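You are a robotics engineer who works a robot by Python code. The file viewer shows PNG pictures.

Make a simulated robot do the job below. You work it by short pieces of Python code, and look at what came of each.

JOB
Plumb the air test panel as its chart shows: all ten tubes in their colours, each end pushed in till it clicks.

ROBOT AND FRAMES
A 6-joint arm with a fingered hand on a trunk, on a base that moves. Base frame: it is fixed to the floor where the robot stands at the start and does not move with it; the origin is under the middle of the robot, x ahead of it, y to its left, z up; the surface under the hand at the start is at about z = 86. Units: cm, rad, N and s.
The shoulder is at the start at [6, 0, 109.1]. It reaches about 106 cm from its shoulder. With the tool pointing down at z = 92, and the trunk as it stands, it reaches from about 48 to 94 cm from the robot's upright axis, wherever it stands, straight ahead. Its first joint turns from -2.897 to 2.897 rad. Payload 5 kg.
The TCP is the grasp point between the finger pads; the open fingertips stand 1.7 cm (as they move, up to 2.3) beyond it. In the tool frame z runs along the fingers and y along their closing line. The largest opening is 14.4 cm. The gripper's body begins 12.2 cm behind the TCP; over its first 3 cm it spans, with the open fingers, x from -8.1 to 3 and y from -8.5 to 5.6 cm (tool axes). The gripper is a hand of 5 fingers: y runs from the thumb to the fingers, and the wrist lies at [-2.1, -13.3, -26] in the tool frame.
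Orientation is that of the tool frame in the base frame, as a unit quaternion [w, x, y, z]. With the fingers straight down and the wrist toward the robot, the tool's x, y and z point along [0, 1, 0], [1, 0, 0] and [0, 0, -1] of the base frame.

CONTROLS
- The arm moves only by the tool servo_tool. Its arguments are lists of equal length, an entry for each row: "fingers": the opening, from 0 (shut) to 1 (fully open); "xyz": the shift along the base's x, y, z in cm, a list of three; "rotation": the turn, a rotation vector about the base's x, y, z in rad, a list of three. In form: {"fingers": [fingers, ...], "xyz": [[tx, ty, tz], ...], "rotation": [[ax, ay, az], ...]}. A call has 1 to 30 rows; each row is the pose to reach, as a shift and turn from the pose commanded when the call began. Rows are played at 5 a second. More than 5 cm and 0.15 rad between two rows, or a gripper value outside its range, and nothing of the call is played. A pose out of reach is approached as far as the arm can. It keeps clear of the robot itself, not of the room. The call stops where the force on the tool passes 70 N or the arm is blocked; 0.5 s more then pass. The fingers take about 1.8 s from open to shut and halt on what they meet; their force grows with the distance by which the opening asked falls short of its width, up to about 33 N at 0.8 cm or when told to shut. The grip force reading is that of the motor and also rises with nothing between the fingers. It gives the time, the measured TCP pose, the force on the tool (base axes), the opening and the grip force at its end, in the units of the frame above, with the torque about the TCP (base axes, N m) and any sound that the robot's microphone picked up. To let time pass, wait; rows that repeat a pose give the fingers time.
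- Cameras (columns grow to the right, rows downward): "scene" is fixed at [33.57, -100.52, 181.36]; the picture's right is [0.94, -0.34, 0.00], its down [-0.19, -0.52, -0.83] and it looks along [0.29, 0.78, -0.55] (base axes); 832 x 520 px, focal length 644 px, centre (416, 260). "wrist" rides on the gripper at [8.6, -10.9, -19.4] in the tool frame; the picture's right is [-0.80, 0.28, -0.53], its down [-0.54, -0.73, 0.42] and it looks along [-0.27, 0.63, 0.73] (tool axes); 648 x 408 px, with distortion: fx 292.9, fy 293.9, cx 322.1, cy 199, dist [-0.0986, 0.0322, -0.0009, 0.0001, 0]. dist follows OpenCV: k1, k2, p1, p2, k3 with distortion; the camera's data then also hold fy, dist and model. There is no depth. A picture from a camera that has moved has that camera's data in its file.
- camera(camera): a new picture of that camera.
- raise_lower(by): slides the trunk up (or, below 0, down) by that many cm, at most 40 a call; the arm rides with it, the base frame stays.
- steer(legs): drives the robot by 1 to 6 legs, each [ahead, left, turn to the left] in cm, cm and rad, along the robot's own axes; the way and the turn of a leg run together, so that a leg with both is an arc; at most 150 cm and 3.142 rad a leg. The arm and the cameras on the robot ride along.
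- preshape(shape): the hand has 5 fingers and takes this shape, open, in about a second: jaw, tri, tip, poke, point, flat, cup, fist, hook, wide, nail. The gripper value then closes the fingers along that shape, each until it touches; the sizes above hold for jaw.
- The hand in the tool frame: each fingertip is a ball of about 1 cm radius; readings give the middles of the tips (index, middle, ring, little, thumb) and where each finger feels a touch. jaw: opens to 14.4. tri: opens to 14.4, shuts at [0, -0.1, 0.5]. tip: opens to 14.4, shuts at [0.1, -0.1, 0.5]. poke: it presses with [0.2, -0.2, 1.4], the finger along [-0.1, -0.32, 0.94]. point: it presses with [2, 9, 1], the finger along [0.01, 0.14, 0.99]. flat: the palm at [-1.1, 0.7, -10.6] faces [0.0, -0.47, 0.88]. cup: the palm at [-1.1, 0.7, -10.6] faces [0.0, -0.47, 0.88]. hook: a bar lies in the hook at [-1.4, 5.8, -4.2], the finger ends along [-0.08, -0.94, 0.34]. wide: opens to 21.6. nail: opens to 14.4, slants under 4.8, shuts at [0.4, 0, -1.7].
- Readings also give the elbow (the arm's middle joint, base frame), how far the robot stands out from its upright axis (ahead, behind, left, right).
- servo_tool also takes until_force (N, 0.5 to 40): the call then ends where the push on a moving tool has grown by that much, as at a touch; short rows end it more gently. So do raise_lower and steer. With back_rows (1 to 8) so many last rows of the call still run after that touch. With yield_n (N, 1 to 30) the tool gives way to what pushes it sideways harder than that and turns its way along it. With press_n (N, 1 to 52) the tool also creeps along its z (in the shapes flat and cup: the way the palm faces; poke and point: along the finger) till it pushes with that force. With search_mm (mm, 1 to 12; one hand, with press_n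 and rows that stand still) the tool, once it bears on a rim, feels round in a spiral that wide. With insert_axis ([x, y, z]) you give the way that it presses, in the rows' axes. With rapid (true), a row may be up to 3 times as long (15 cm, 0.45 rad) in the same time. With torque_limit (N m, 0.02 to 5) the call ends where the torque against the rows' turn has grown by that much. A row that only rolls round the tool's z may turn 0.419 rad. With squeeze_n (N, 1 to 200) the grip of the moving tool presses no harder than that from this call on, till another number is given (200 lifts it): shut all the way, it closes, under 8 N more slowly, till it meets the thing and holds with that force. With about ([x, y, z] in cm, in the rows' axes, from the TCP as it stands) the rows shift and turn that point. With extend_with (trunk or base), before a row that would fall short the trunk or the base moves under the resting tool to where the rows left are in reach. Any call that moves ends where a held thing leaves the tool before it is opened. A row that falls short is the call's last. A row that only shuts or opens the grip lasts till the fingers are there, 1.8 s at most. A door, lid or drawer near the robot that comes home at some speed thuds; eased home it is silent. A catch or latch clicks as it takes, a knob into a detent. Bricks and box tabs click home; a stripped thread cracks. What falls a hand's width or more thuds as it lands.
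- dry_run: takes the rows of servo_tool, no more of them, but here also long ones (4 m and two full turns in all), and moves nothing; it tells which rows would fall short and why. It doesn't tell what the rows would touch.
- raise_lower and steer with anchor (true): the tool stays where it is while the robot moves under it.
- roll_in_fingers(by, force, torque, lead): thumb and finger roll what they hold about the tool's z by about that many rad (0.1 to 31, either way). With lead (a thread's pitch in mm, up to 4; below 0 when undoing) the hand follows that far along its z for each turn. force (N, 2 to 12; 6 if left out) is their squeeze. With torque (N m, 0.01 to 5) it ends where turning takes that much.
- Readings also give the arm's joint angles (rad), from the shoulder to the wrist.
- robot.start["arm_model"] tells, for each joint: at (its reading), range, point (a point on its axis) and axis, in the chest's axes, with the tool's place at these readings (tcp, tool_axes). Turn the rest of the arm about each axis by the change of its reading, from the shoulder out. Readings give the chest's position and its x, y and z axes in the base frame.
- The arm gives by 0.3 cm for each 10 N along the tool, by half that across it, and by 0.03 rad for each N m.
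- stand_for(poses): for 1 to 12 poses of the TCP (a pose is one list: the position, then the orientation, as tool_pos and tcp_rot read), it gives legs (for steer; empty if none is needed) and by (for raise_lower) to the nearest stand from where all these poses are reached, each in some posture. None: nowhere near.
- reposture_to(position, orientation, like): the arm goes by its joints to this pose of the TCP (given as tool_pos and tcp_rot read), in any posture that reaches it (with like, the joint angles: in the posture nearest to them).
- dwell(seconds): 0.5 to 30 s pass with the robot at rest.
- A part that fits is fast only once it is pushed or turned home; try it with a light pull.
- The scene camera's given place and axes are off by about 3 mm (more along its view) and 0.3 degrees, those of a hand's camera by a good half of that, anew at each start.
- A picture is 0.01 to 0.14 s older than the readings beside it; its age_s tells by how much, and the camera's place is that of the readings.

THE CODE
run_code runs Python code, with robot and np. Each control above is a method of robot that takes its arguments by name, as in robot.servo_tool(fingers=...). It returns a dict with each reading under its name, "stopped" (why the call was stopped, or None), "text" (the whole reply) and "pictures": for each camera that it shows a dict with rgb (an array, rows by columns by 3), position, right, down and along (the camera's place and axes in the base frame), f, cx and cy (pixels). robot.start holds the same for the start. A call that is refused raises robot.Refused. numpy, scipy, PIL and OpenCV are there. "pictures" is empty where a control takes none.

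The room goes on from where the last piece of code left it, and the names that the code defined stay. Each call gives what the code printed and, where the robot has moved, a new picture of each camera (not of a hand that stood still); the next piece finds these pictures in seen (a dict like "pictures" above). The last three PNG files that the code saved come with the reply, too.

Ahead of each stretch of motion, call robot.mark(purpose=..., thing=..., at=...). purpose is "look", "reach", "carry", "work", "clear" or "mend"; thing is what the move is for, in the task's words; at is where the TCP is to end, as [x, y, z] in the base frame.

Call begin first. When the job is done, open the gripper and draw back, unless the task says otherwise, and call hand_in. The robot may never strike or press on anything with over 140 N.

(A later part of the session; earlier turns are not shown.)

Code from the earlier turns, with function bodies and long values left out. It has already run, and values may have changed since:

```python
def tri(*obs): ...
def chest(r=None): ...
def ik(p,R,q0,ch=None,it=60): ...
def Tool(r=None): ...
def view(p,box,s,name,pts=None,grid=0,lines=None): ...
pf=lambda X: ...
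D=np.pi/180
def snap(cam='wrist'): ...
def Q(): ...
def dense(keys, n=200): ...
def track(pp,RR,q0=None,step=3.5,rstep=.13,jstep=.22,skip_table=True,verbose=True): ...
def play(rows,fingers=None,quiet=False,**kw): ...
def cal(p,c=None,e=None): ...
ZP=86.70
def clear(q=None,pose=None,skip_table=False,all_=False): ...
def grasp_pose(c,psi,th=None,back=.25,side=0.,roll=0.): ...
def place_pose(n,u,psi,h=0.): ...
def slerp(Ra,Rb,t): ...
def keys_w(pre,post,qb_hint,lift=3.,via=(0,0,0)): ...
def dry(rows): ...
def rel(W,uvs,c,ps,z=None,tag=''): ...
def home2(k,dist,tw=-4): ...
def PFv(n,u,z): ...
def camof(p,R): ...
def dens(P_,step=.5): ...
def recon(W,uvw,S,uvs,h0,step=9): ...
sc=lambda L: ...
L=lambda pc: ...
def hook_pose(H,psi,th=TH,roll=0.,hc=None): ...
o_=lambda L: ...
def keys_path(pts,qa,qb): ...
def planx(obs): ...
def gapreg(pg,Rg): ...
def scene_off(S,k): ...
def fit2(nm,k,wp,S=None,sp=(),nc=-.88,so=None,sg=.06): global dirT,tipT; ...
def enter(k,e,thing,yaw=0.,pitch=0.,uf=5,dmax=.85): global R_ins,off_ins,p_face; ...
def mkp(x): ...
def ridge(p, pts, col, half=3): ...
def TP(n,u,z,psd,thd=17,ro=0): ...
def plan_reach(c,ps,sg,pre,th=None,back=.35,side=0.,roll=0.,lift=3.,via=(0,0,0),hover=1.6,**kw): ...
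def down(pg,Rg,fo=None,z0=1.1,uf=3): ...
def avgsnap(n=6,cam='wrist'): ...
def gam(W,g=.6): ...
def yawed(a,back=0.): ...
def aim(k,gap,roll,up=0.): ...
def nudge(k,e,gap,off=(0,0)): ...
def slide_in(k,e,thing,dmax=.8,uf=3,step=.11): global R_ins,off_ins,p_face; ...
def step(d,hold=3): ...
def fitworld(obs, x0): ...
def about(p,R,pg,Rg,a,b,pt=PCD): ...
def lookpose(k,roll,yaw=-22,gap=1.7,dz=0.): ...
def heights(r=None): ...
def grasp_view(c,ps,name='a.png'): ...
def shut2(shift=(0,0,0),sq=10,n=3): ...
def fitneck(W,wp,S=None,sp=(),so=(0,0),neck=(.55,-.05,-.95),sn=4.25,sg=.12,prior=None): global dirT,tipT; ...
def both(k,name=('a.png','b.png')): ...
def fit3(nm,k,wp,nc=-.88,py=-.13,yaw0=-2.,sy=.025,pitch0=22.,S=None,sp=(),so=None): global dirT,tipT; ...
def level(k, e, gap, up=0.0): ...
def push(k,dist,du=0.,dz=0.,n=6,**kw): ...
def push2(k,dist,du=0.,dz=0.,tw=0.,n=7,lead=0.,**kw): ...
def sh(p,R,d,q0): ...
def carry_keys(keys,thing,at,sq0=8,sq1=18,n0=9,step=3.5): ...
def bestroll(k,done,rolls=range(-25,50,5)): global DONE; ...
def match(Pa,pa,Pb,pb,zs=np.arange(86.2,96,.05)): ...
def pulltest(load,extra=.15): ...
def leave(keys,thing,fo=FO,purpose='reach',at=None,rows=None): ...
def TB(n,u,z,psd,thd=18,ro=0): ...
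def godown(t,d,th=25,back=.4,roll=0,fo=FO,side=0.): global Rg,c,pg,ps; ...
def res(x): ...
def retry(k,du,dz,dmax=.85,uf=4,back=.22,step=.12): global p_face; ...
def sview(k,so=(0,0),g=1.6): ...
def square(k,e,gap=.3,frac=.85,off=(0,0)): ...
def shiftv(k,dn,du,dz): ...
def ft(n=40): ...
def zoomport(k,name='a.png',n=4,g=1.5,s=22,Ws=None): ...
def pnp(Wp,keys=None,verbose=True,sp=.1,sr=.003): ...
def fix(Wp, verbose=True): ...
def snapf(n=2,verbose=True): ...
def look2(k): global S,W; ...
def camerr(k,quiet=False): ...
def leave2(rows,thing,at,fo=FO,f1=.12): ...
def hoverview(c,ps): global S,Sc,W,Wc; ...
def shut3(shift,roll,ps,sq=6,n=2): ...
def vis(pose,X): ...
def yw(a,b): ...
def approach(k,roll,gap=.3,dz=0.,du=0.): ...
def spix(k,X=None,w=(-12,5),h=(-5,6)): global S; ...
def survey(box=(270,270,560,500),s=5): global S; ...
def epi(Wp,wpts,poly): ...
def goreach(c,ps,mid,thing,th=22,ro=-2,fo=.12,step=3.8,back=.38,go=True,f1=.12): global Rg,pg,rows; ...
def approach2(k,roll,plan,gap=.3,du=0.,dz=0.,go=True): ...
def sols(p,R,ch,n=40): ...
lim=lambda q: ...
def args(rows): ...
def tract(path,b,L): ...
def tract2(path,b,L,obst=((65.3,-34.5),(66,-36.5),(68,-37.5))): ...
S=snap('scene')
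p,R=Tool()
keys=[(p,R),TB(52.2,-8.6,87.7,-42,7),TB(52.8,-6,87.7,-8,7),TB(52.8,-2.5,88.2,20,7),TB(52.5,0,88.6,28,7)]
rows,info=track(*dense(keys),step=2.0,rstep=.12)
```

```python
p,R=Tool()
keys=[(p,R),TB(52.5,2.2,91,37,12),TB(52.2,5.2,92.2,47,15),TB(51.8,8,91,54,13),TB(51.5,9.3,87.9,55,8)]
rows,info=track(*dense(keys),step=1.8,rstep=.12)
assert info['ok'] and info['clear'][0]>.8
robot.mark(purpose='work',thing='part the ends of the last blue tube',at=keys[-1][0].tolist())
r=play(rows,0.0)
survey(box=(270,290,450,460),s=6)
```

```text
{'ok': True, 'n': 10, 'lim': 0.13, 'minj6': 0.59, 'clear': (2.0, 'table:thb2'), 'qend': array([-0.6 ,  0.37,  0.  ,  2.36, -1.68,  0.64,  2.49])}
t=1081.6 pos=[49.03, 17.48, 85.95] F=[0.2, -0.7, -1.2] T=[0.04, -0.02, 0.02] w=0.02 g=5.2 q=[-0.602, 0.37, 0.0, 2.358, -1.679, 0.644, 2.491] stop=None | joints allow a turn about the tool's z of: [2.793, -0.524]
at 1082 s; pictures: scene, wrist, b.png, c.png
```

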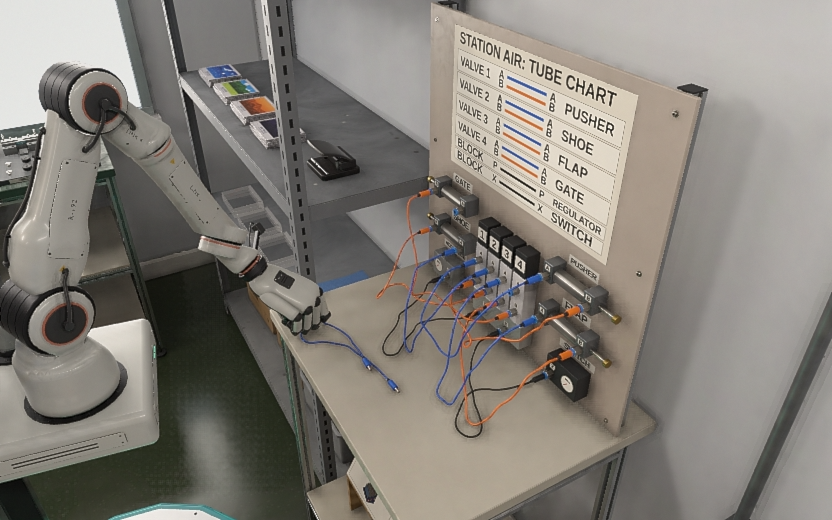

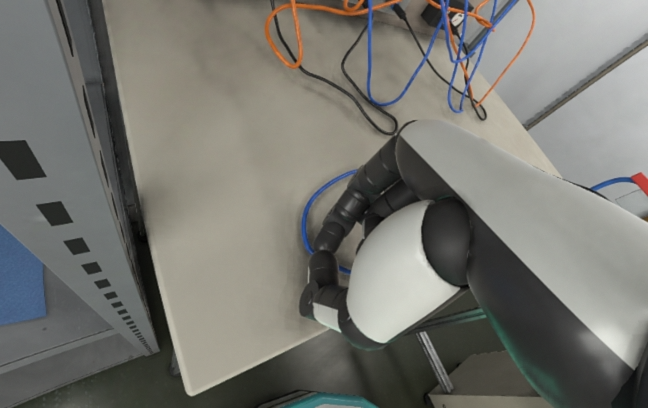

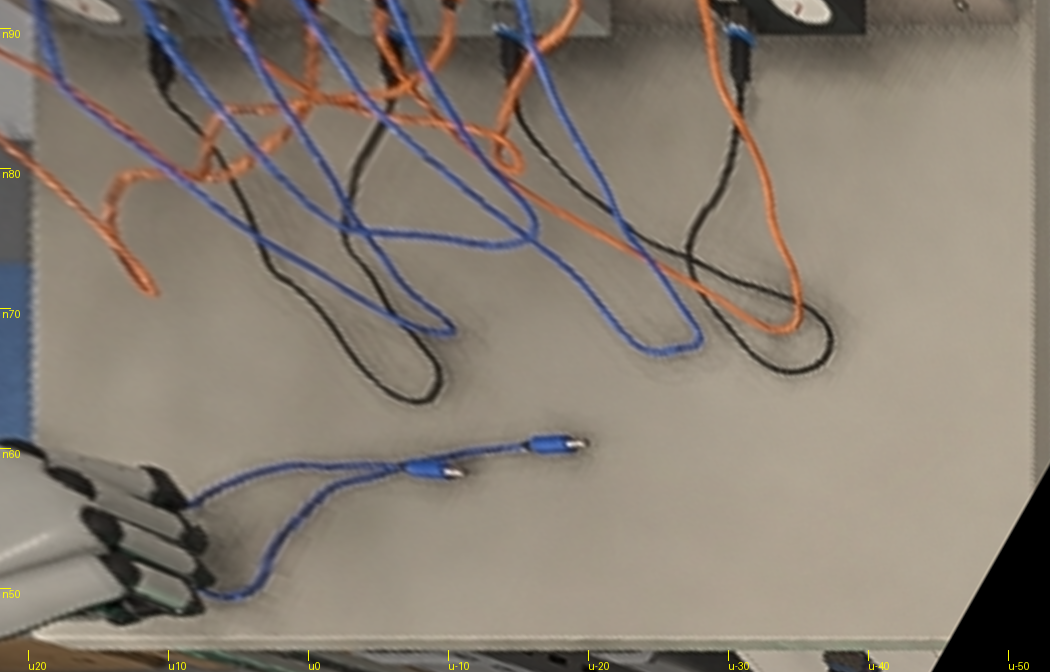

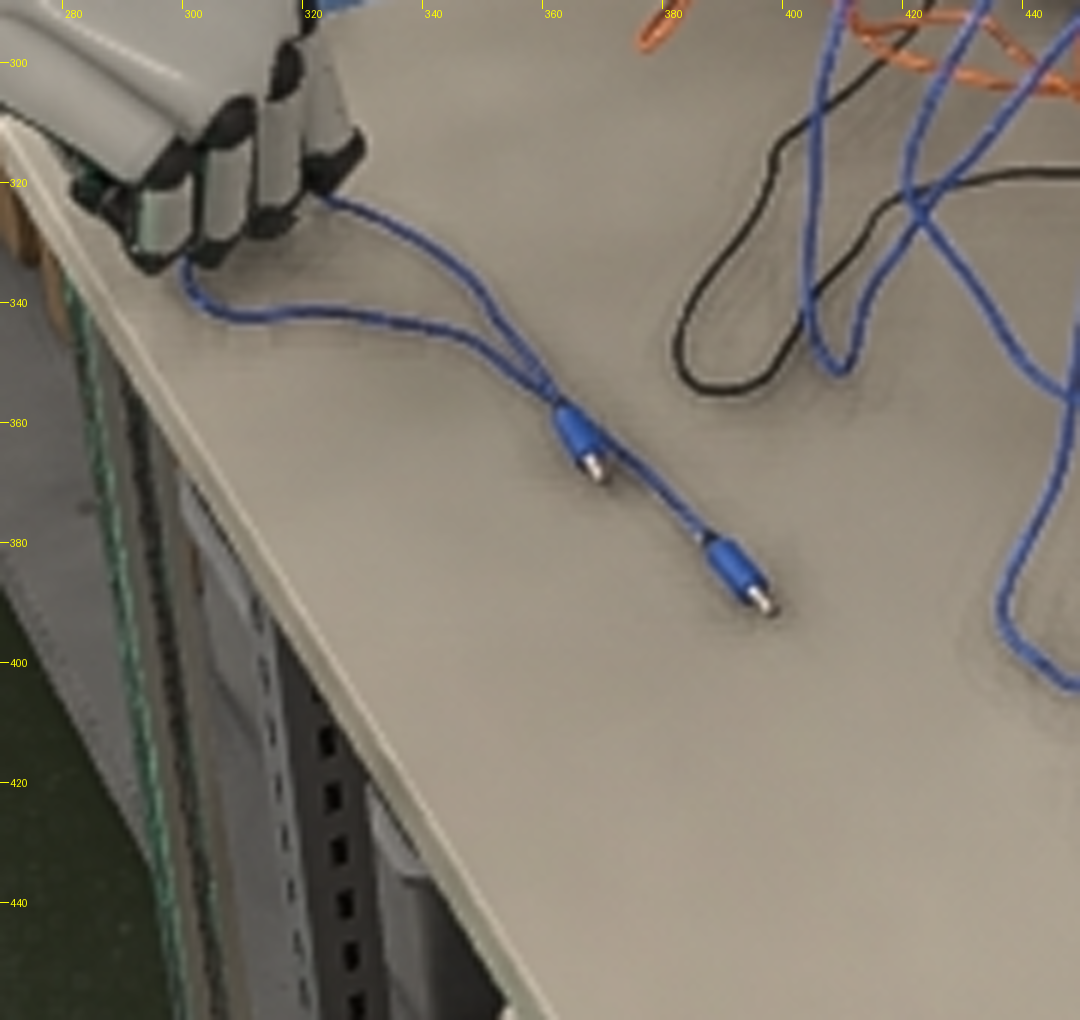

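```python
p,R=Tool()
keys=[(p,R),TB(51.5,8,88.6,35,7),TB(51.5,5.5,88.6,10,7),TB(51.5,3,87.8,-10,7)]
rows,info=track(*dense(keys),step=1.8,rstep=.12)
q=Q();cl=[]
for a,b in rows: q=ik(a,b,q)[0];cl.append([x for x in clear(q,skip_table=True,all_=True) if 'table' not in x[1]][0])
print(min(cl));assert info['ok'] and min(cl)[0]>1.5
robot.mark(purpose='mend',thing='swing the ends of the last blue tube to the free table front',at=keys[-1][0].tolist())
r=play(rows,0.0)
survey(box=(270,290,450,460),s=6)
```

```text
{'ok': True, 'n': 12, 'lim': 0.21, 'minj6': 0.65, 'clear': (1.8, 'table:thb2'), 'qend': array([-0.54,  0.59,  0.  ,  1.95, -0.98,  1.27,  2.41])}
(2.2, 'post:wrist')
t=1084.4 pos=[50.0, 11.33, 85.74] F=[0.0, -0.4, 0.6] T=[0.01, 0.01, -0.03] w=0.02 g=5.6 q=[-0.541, 0.592, 0.0, 1.948, -0.974, 1.271, 2.41] stop=None | joints allow a turn about the tool's z of: [1.571, -1.745]
at 1085 s; pictures: scene, wrist, b.png, c.png
```

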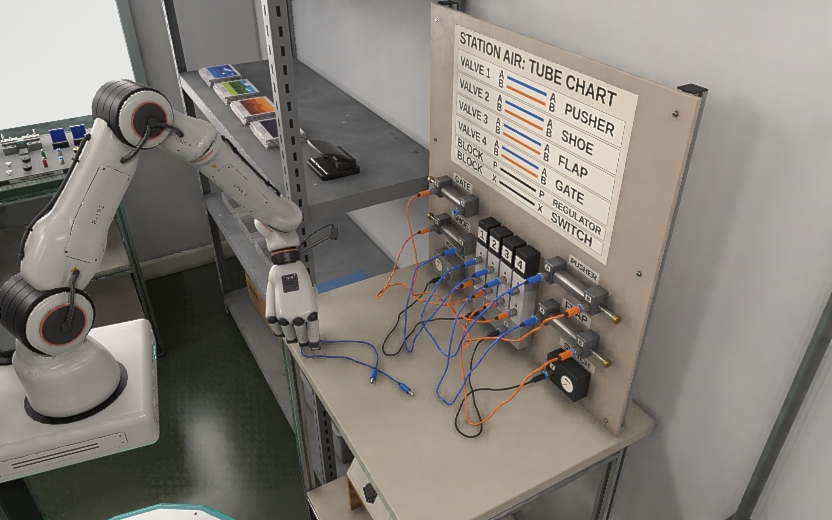

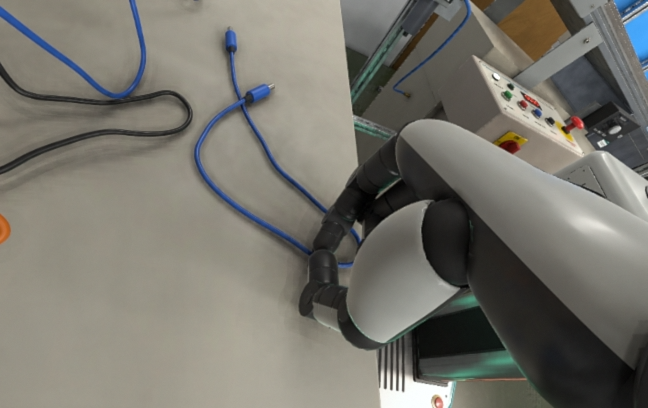

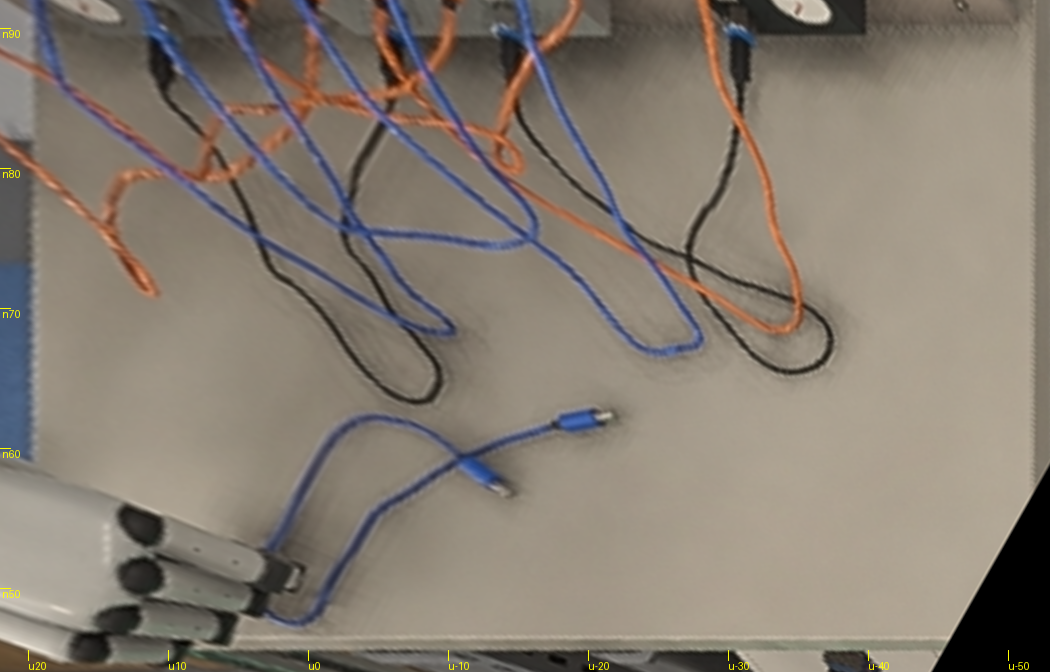

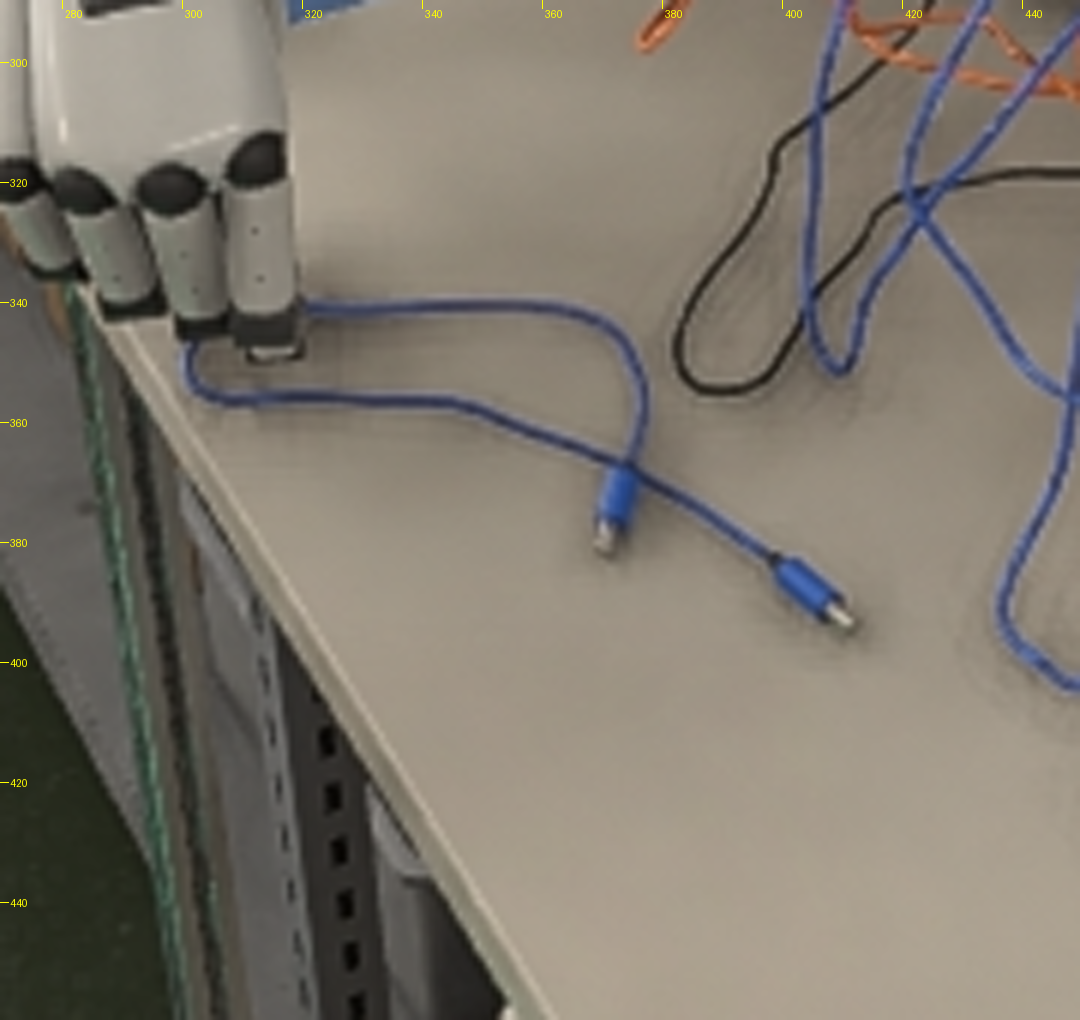

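```python
p,R=Tool()
keys=[(p,R),TB(49.5,3,88.6,-8,7),TB(43,2.5,89.5,-6,7),TB(37,2,90,-4,7)]
rows,info=track(*dense(keys),step=2.2,rstep=.12)
q=Q();cl=[]
for a,b in rows: q=ik(a,b,q)[0];cl.append([x for x in clear(q,skip_table=True,all_=True) if 'table' not in x[1]][0])
print(min(cl));assert info['ok'] and min(cl)[0]>1.5 and info['lim']>.03
robot.mark(purpose='mend',thing='draw the ends of the last blue tube to the free table front',at=keys[-1][0].tolist())
r=play(rows,0.0)
survey(box=(250,290,430,450),s=6)
```

```text
{'ok': True, 'n': 9, 'lim': 0.14, 'minj6': 1.14, 'clear': (1.6, 'table:thb2'), 'qend': array([-0.68,  0.26,  0.  ,  2.43, -0.97,  1.14,  2.58])}
(2.9, 'post:wrist')
t=1087.1 pos=[35.78, 7.94, 87.94] F=[0.0, -0.2, -0.3] T=[-0.04, -0.02, 0.02] w=0.02 g=5.5 q=[-0.681, 0.271, 0.0, 2.423, -0.962, 1.136, 2.573] stop=None | joints allow a turn about the tool's z of: [1.745, -0.349]
at 1087 s; pictures: scene, wrist, b.png, c.png
```

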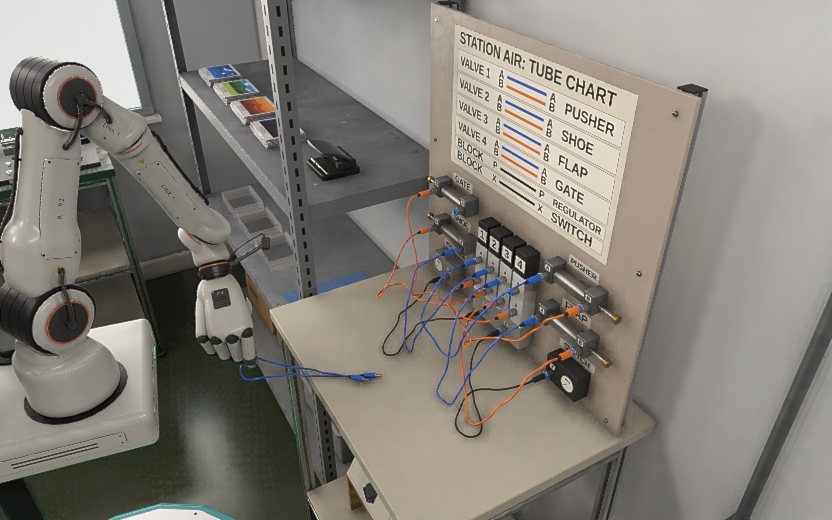

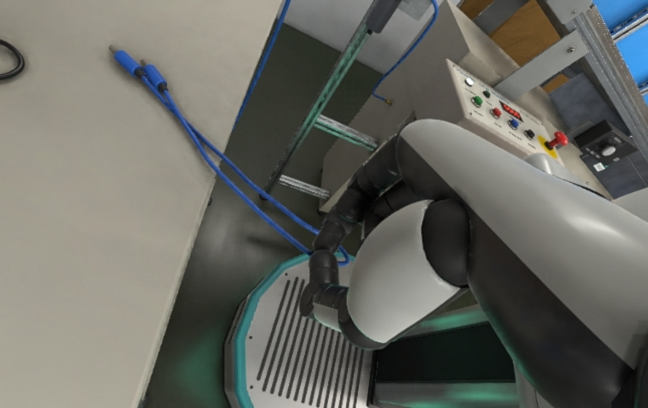

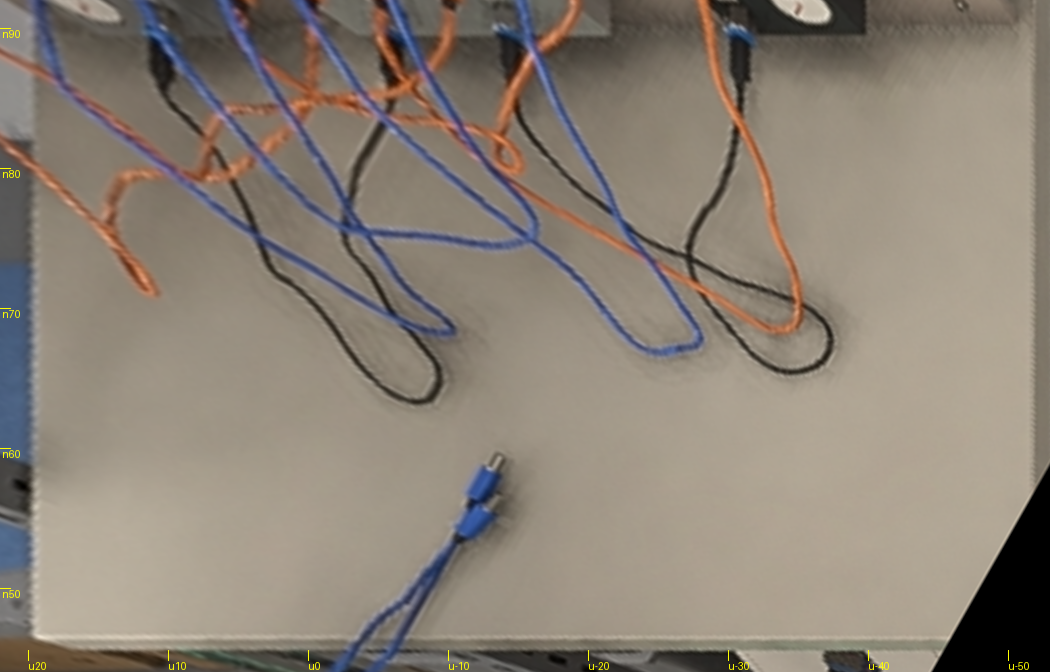

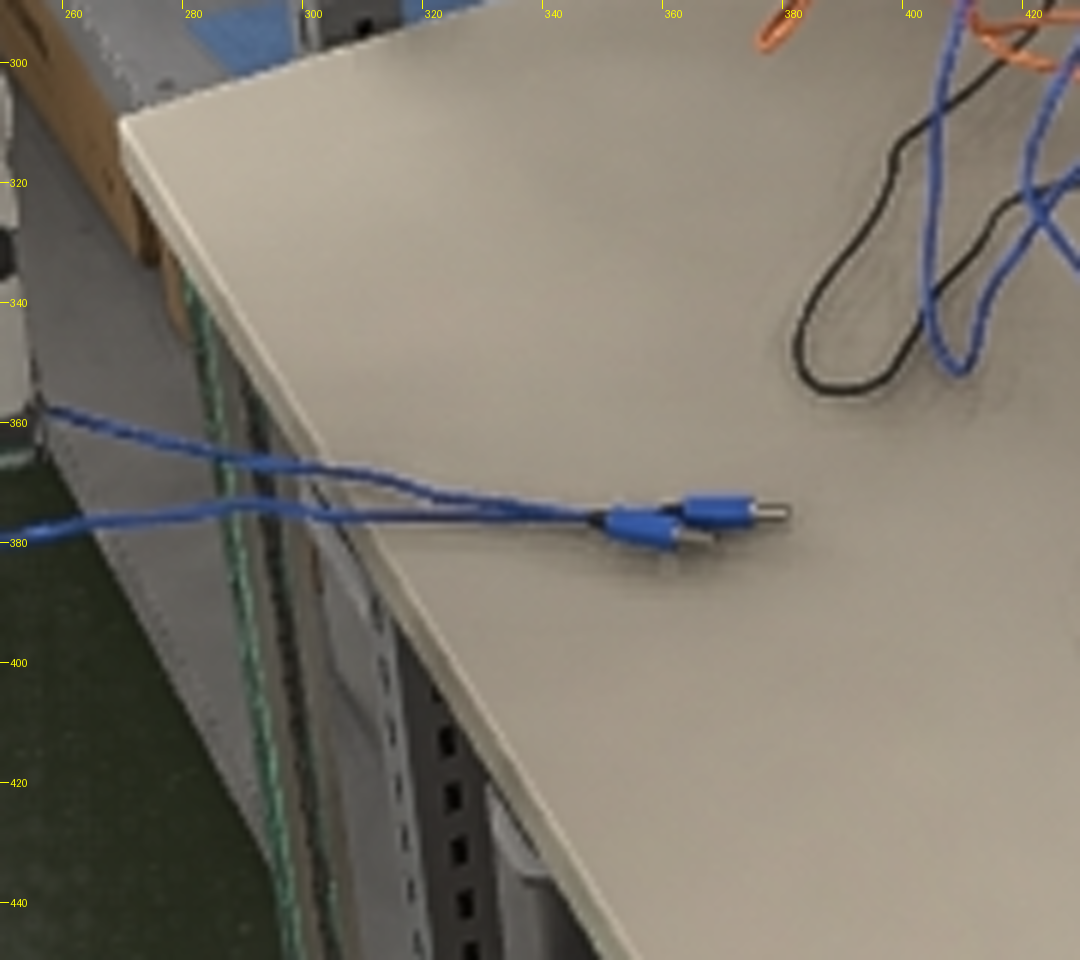

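```python
p,R=Tool()
keys=[(p,R),TB(37.8,2,96,-6,12),TB(39.5,1.5,101,-9,18),TB(41,1,105,-12,22)]
rows,info=track(*dense(keys),step=2.0,rstep=.12)
assert info['ok'] and info['clear'][0]>1.5 and info['lim']>.03
robot.mark(purpose='mend',thing='unhook the ends of the last blue tube',at=keys[-1][0].tolist())
r=play(rows,0.0)
survey(box=(240,270,420,430),s=6);W=snap();view(W,(100,40,380,330),4,'a.png',None,20)
```

```text
{'ok': True, 'n': 11, 'lim': 0.13, 'minj6': 1.13, 'clear': (9.5, 'table:thb2'), 'qend': array([-0.71, -0.04,  0.  ,  2.35, -1.13,  1.53,  2.52])}
t=1089.8 pos=[40.45, 7.68, 103.01] F=[0.0, 0.5, 0.2] T=[0.02, 0.03, -0.02] w=0.02 g=5.2 q=[-0.712, -0.035, 0.0, 2.351, -1.124, 1.525, 2.527] stop=None | joints allow a turn about the tool's z of: [1.222, -0.524]
at 1090 s; pictures: scene, wrist, b.png, c.png, a.png
```

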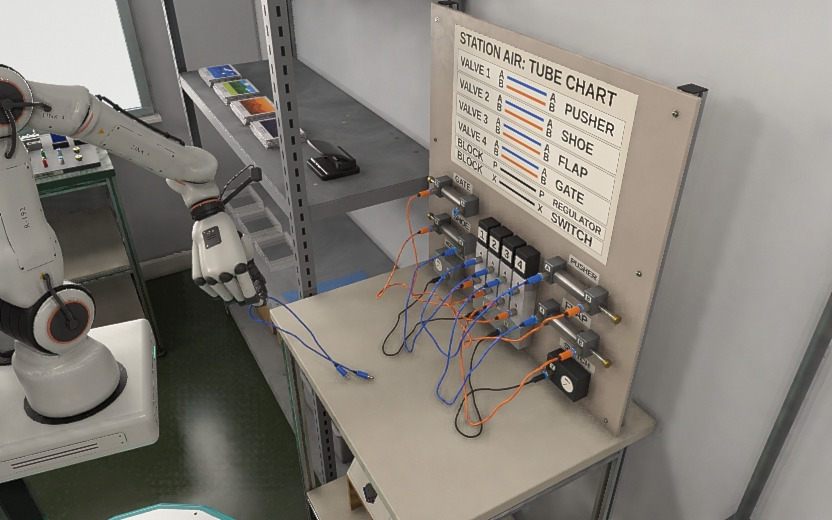

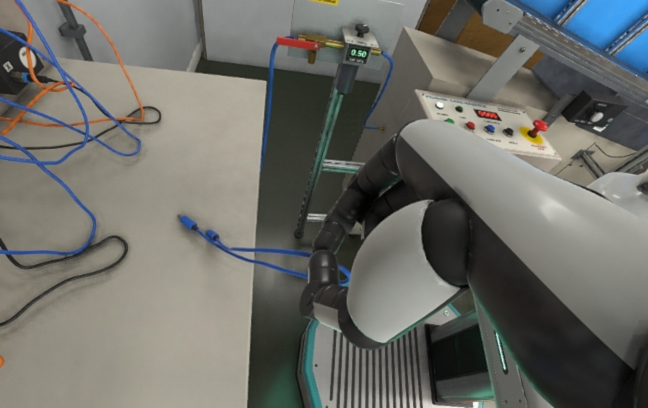

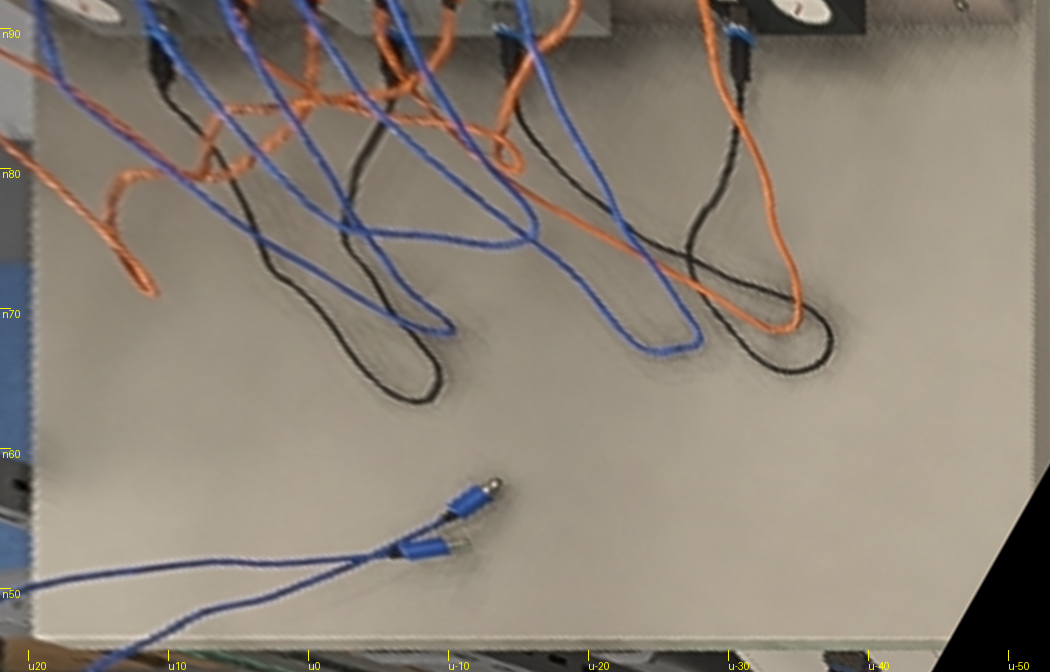

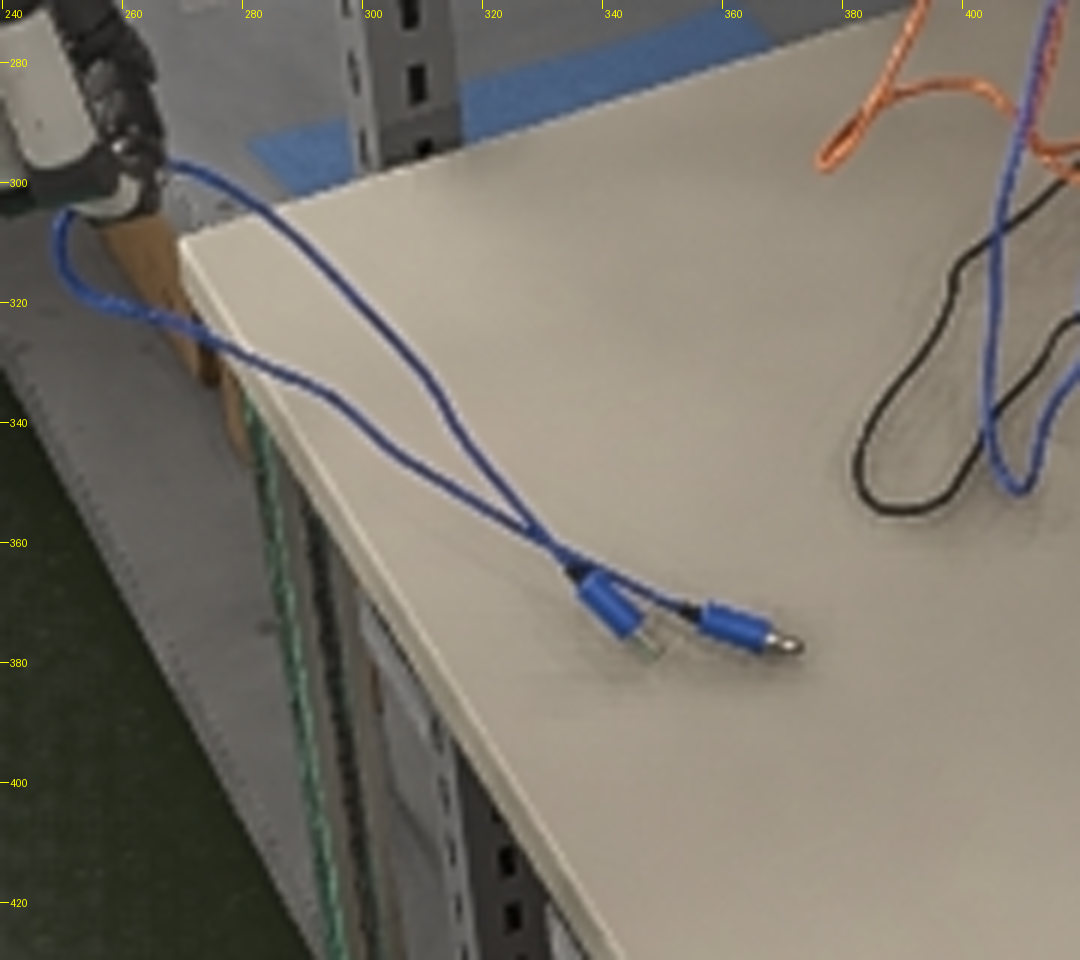

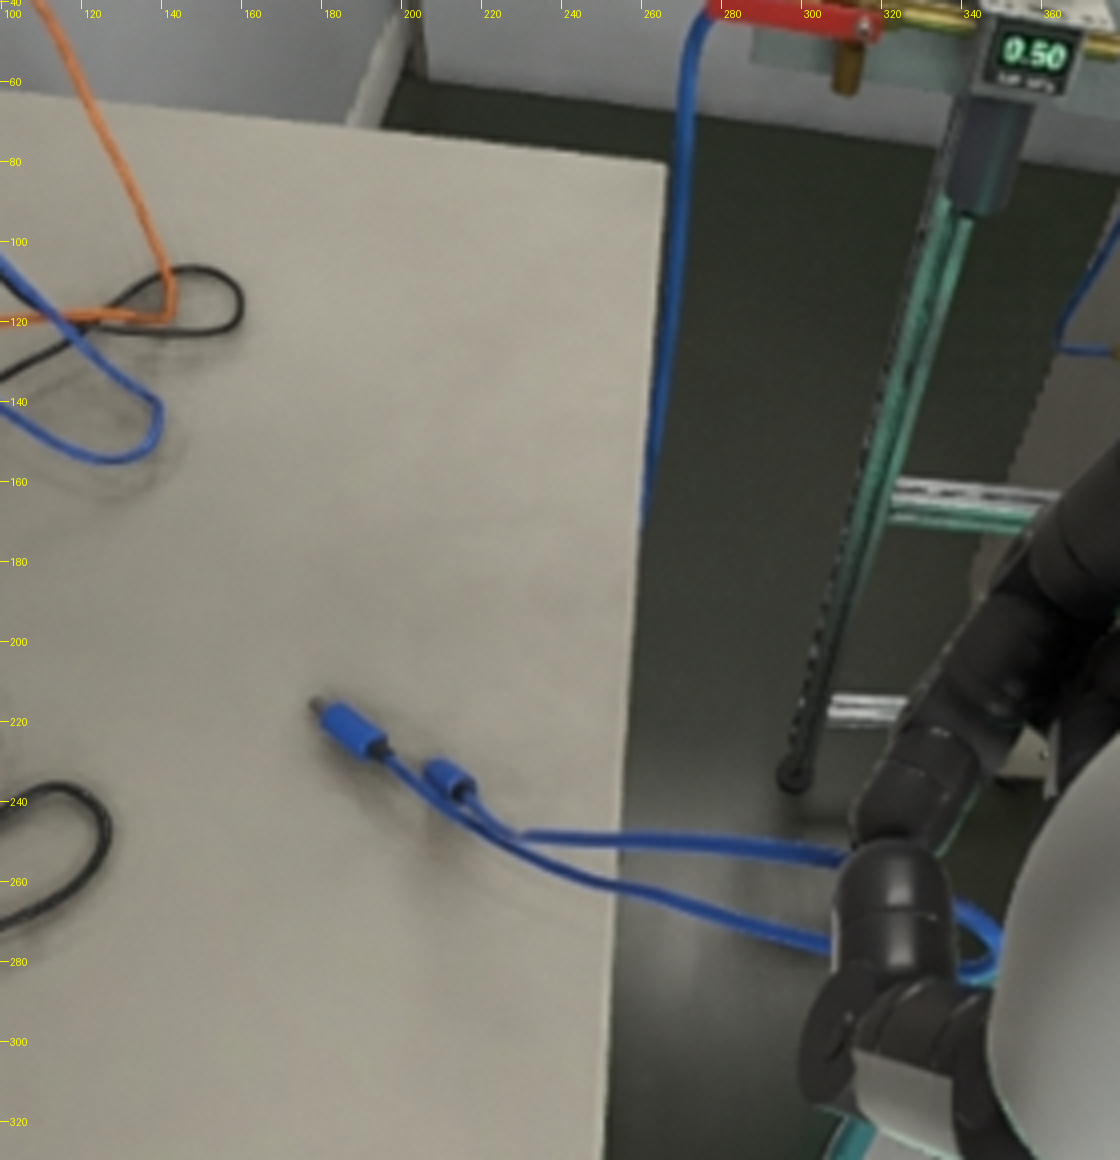

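```python
Wc=cal(W);Sc=cal(S)
for nm,a,b in (('Bc',(211,234),(341.3,371)),('Ac',(188,222),(362,374)),('Brear',(217,240),(334.5,364)),('Ubot',(340,284),(256,320))):
    X,e=tri((Wc,a),(Sc,b));print(nm,pf(X).round(1),e)
for (n_,u_) in ((57,-24),(53,-15)):
    q=np.array([.1,.6,0,1.8,-1.2,1.0,2.0]);print(n_,u_)
    for psd in range(0,181,15):
        pg_,Rg_=grasp_pose(PFv(n_,u_,ZP),psd*D,22*D,back=.4,roll=-2*D)
        so_=sols(pg_,Rg_,chest(),14)
        print('  ',psd,[(x.round(2)[[0,1,3,4,5,6]].tolist(),round(float(lim(x)),2)) for x in sorted(so_,key=lambda x:-x[5])])
```

```text
Bc [52.4 -9.8 87.7] [0.1, 0.1]
Ac [ 56.  -12.   86.9] [0.03, 0.03]
Brear [51.4 -8.3 88.9] [0.04, 0.04]
Ubot [38.7  1.2 99.1] [0.33, 0.33]
57 -24
   0 [([0.0, 0.56, 2.13, -1.71, 0.79, 2.83], 0.17), ([0.0, 0.56, 2.13, 1.84, -0.79, 0.1], 0.43)]
   15 [([0.09, 0.51, 2.23, -2.09, 0.63, 3.0], 0.0), ([0.09, 0.51, 2.23, 1.38, -0.63, 0.18], 0.34)]
   30 [([0.21, 0.49, 2.27, -2.6, 0.51, -3.04], -0.04), ([0.21, 0.49, 2.27, 0.8, -0.51, 0.36], 0.29)]
   45 [([0.33, 0.5, 2.26, 3.04, 0.45, -2.69], -0.18), ([0.33, 0.5, 2.26, 0.13, -0.45, 0.68], 0.3)]
   60 [([0.44, 0.53, 2.2, 2.35, 0.47, -2.32], 0.36), ([0.44, 0.53, 2.2, -0.56, -0.47, 1.06], 0.36)]
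   75 [([0.52, 0.58, 2.09, 1.75, 0.57, -2.05], 0.47), ([0.52, 0.58, 2.09, -1.1, -0.57, 1.38], 0.47)]
   90 [([0.56, 0.65, 1.95, 1.29, 0.73, -1.93], 0.62), ([0.56, 0.65, 1.95, -1.47, -0.73, 1.59], 0.62)]
   105 [([0.58, 0.73, 1.78, 0.95, 0.93, -1.92], 0.78), ([0.58, 0.74, 1.78, -1.7, -0.93, 1.71], 0.78)]
   120 [([0.57, 0.83, 1.6, 0.68, 1.15, -1.98], 0.97), ([0.57, 0.83, 1.6, -1.84, -1.15, 1.79], 0.97)]
   135 [([0.54, 0.93, 1.4, 0.45, 1.38, -2.08], 0.92), ([0.54, 0.93, 1.4, -1.92, -1.38, 1.84], 0.95)]
   150 [([0.5, 1.03, 1.2, 0.23, 1.61, -2.23], 0.78), ([0.5, 1.03, 1.2, -1.95, -1.61, 1.88], 0.91)]
   165 [([0.45, 1.14, 1.0, 0.01, 1.86, -2.41], 0.59), ([0.45, 1.14, 1.0, -1.96, -1.86, 1.91], 0.91)]
   180 [([0.39, 1.24, 0.8, -0.23, 2.11, -2.65], 0.35), ([0.39, 1.24, 0.8, -1.93, -2.11, 1.93], 0.75)]
53 -15
   0 [([-0.21, 0.49, 2.28, -1.64, 0.88, 2.93], 0.07), ([-0.21, 0.49, 2.28, 1.97, -0.88, 0.25], 0.29)]
   15 [([-0.13, 0.44, 2.39, -2.0, 0.74, 3.07], -0.06), ([-0.13, 0.44, 2.39, 1.53, -0.74, 0.31], 0.18)]
   30 [([-0.01, 0.4, 2.46, -2.46, 0.65, -3.04], -0.04), ([-0.0, 0.4, 2.46, 1.01, -0.65, 0.43], 0.11)]
   45 [([0.14, 0.4, 2.48, -3.01, 0.59, -2.83], -0.14), ([0.14, 0.4, 2.48, 0.43, -0.59, 0.61], 0.09)]
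   60 [([0.28, 0.41, 2.44, 2.69, 0.57, -2.59], 0.13), ([0.29, 0.41, 2.44, -0.16, -0.57, 0.84], 0.13)]
   75 [([0.39, 0.45, 2.35, 2.11, 0.6, -2.35], 0.21), ([0.39, 0.45, 2.35, -0.73, -0.6, 1.09], 0.21)]
   90 [([0.46, 0.51, 2.23, 1.6, 0.69, -2.17], 0.33), ([0.46, 0.51, 2.23, -1.18, -0.69, 1.32], 0.33)]
   105 [([0.49, 0.58, 2.09, 1.2, 0.83, -2.09], 0.48), ([0.49, 0.58, 2.09, -1.51, -0.83, 1.49], 0.48)]
   120 [([0.49, 0.66, 1.93, 0.88, 1.0, -2.08], 0.64), ([0.49, 0.66, 1.93, -1.72, -1.0, 1.6], 0.64)]
   135 [([0.46, 0.75, 1.76, 0.62, 1.19, -2.13], 0.8), ([0.46, 0.75, 1.76, -1.87, -1.19, 1.66], 0.8)]
   150 [([0.42, 0.83, 1.6, 0.4, 1.38, -2.23], 0.77), ([0.42, 0.83, 1.6, -1.96, -1.38, 1.7], 0.9)]
   165 [([0.37, 0.91, 1.44, 0.19, 1.58, -2.37], 0.64), ([0.37, 0.91, 1.44, -2.02, -1.58, 1.71], 0.84)]
   180 [([0.31, 0.98, 1.31, -0.01, 1.76, -2.53], 0.47), ([0.31, 0.98, 1.31, -2.06, -1.76, 1.7], 0.8)]
at 1090 s; pictures: none, as the robot has not moved
```

```python
p,R=Tool()
keys=[(p,R),TB(38,-7,104,-9,18),TB(36.8,-16,102,-6,14),TB(38.5,-26,98,-5,10),TB(43.5,-34,93.5,-5,7),TB(48.5,-38.8,90,-7,7),TB(51,-40.5,87.8,-10,7)]
rows,info=track(*dense(keys),step=2.6,rstep=.12)
q=Q();cl=[]
for a,b in rows: q=ik(a,b,q)[0];cl.append([x for x in clear(q,skip_table=True,all_=True) if 'table' not in x[1]][0])
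print(min(cl));assert info['ok'] and min(cl)[0]>3 and info['lim']>.02
robot.mark(purpose='mend',thing='lay the last blue tube with its ends apart',at=keys[-1][0].tolist())
r=play(rows,0.0)
survey(box=(310,340,490,500),s=6)
```

```text
{'ok': True, 'n': 22, 'lim': -0.02, 'minj6': 0.78, 'clear': (1.9, 'table:thb2'), 'qend': array([ 0.34,  0.64,  0.  ,  1.85, -1.28,  0.84,  2.08])}
(5.0, 'lockout:pip')
Traceback (most recent call last):
  File "code572", line 6, in <module>
    print(min(cl));assert info['ok'] and min(cl)[0]>3 and info['lim']>.02
                          ^^^^^^^^^^^^^^^^^^^^^^^^^^^^^^^^^^^^^^^^^^^^^^^
AssertionError
at 1090 s; pictures: none, as the robot has not moved
```

```python
keys=[(p,R),TB(40,-7,105,-12,17),TB(39.8,-16,103.5,-11,12),TB(41,-26,99.5,-8,8),TB(44.5,-34,94,-6,7),TB(48.5,-38.8,90,-7,7),TB(51,-40.5,87.8,-10,7)]
rows,info=track(*dense(keys),step=2.6,rstep=.12)
q=Q();cl=[]
for a,b in rows: q=ik(a,b,q)[0];cl.append([x for x in clear(q,skip_table=True,all_=True) if 'table' not in x[1]][0])
print(min(cl));assert info['ok'] and min(cl)[0]>3 and info['lim']>.04
robot.mark(purpose='mend',thing='lay the last blue tube with its ends apart',at=keys[-1][0].tolist())
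r=play(rows,0.0)
survey(box=(310,340,490,500),s=6)
```

```text
{'ok': True, 'n': 22, 'lim': 0.13, 'minj6': 0.8, 'clear': (1.9, 'table:thb2'), 'qend': array([ 0.34,  0.64,  0.  ,  1.85, -1.28,  0.84,  2.08])}
(5.0, 'lockout:pip')
t=1094.8 pos=[56.55, -31.84, 85.78] F=[0.6, 0.4, -0.6] T=[0.0, -0.04, 0.02] w=0.02 g=5.3 q=[0.344, 0.639, 0.0, 1.859, -1.276, 0.836, 2.075] stop=None | joints allow a turn about the tool's z of: [2.618, -0.698]
at 1095 s; pictures: scene, wrist, b.png, c.png
```

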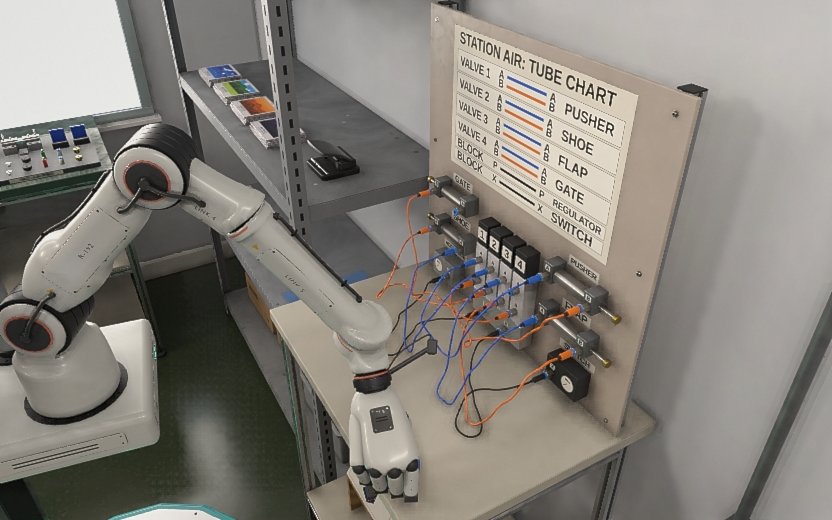

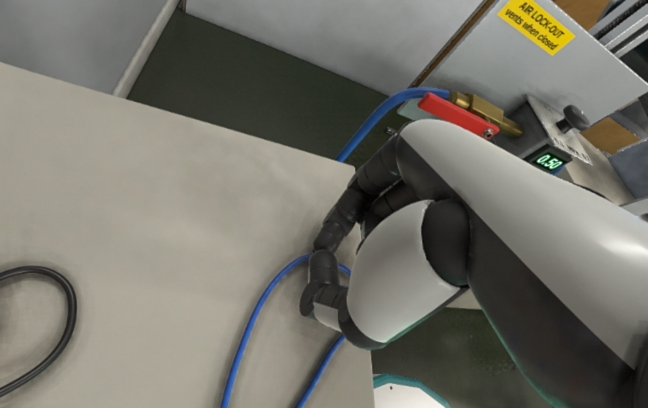

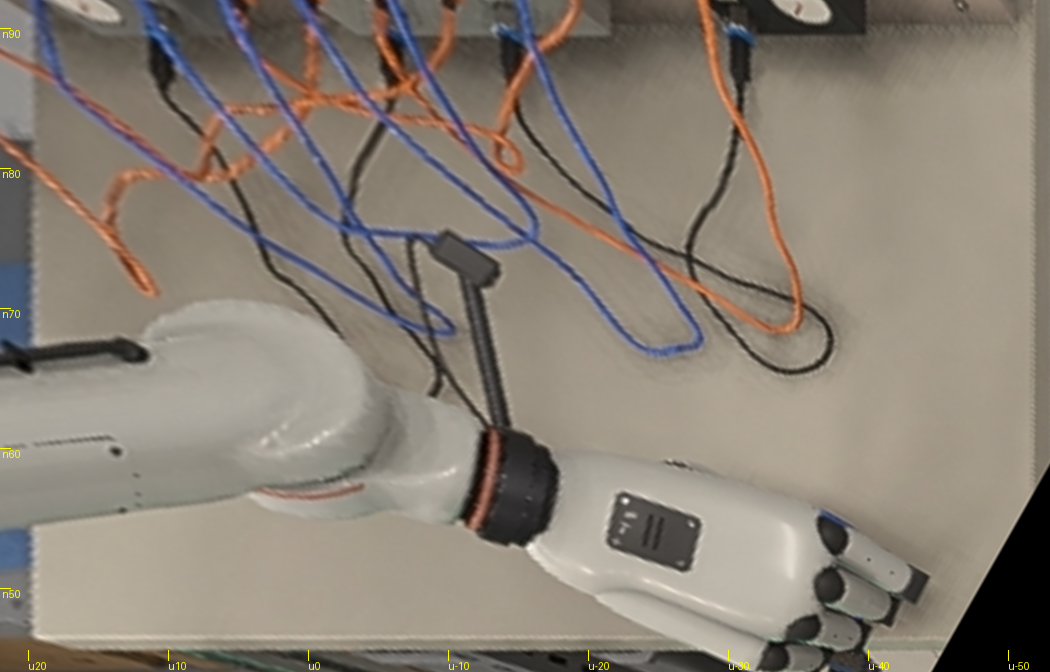

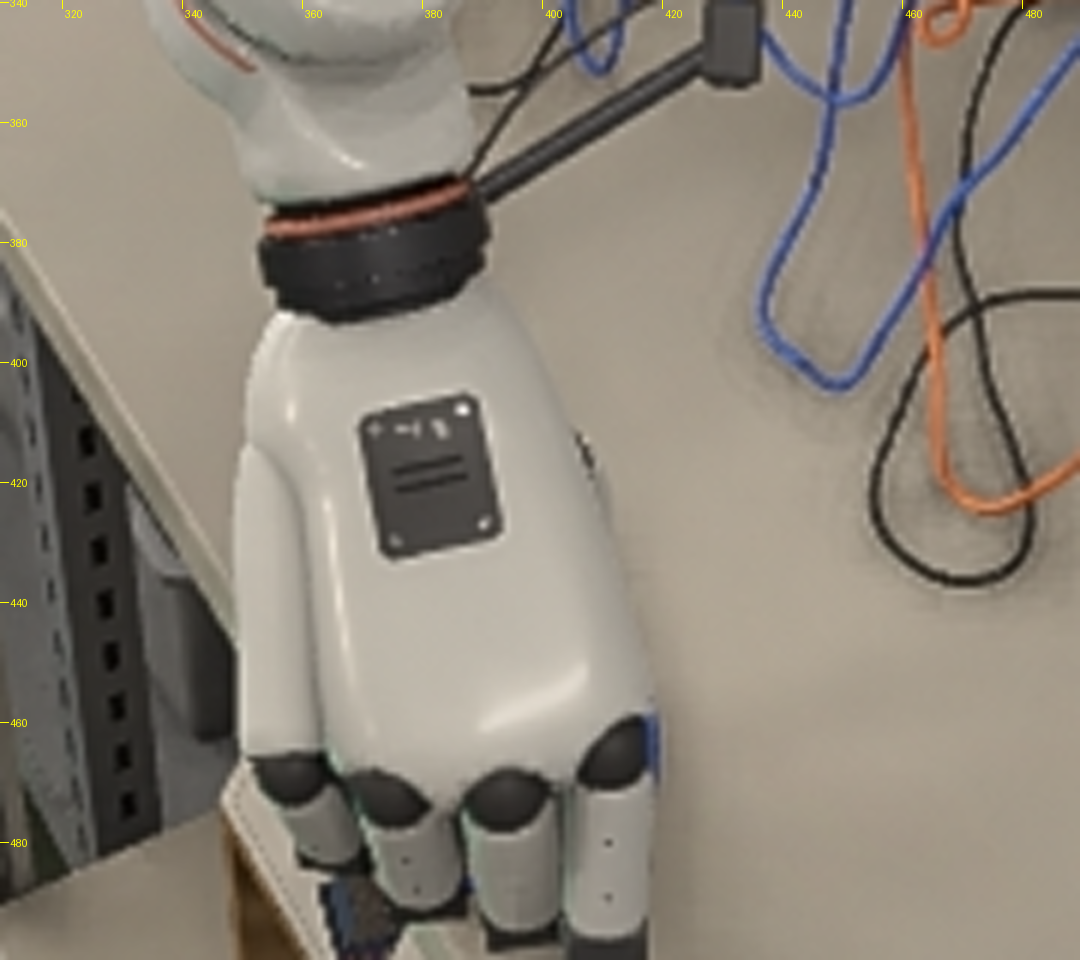

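```python
p,R=Tool()
keys=[(p,R),TB(51,-41.3,87.9,-25,7),TB(51,-41.8,87.7,-40,7)]
rows,info=track(*dense(keys),step=2.0,rstep=.11)
q=Q();cl=[]
for a,b in rows: q=ik(a,b,q)[0];cl.append([x for x in clear(q,skip_table=True,all_=True) if 'table' not in x[1]][0])
print(min(cl));assert info['ok'] and min(cl)[0]>3 and info['lim']>.04
robot.mark(purpose='work',thing='fan out the ends of the last blue tube',at=keys[-1][0].tolist())
r=play(rows,0.0)
survey(box=(310,340,490,500),s=6)
```

```text
{'ok': True, 'n': 7, 'lim': 0.71, 'minj6': 0.84, 'clear': (1.7, 'table:thb2'), 'qend': array([ 0.32,  0.79,  0.  ,  1.57, -1.1 ,  1.27,  2.1 ])}
(4.2, 'lockout:pip')
t=1097.3 pos=[56.83, -32.81, 85.63] F=[-0.2, 1.2, -1.0] T=[0.0, -0.02, 0.02] w=0.02 g=5.7 q=[0.325, 0.796, 0.0, 1.571, -1.098, 1.265, 2.1] stop=None | joints allow a turn about the tool's z of: [1.92, -1.396]
at 1097 s; pictures: scene, wrist, b.png, c.png
```

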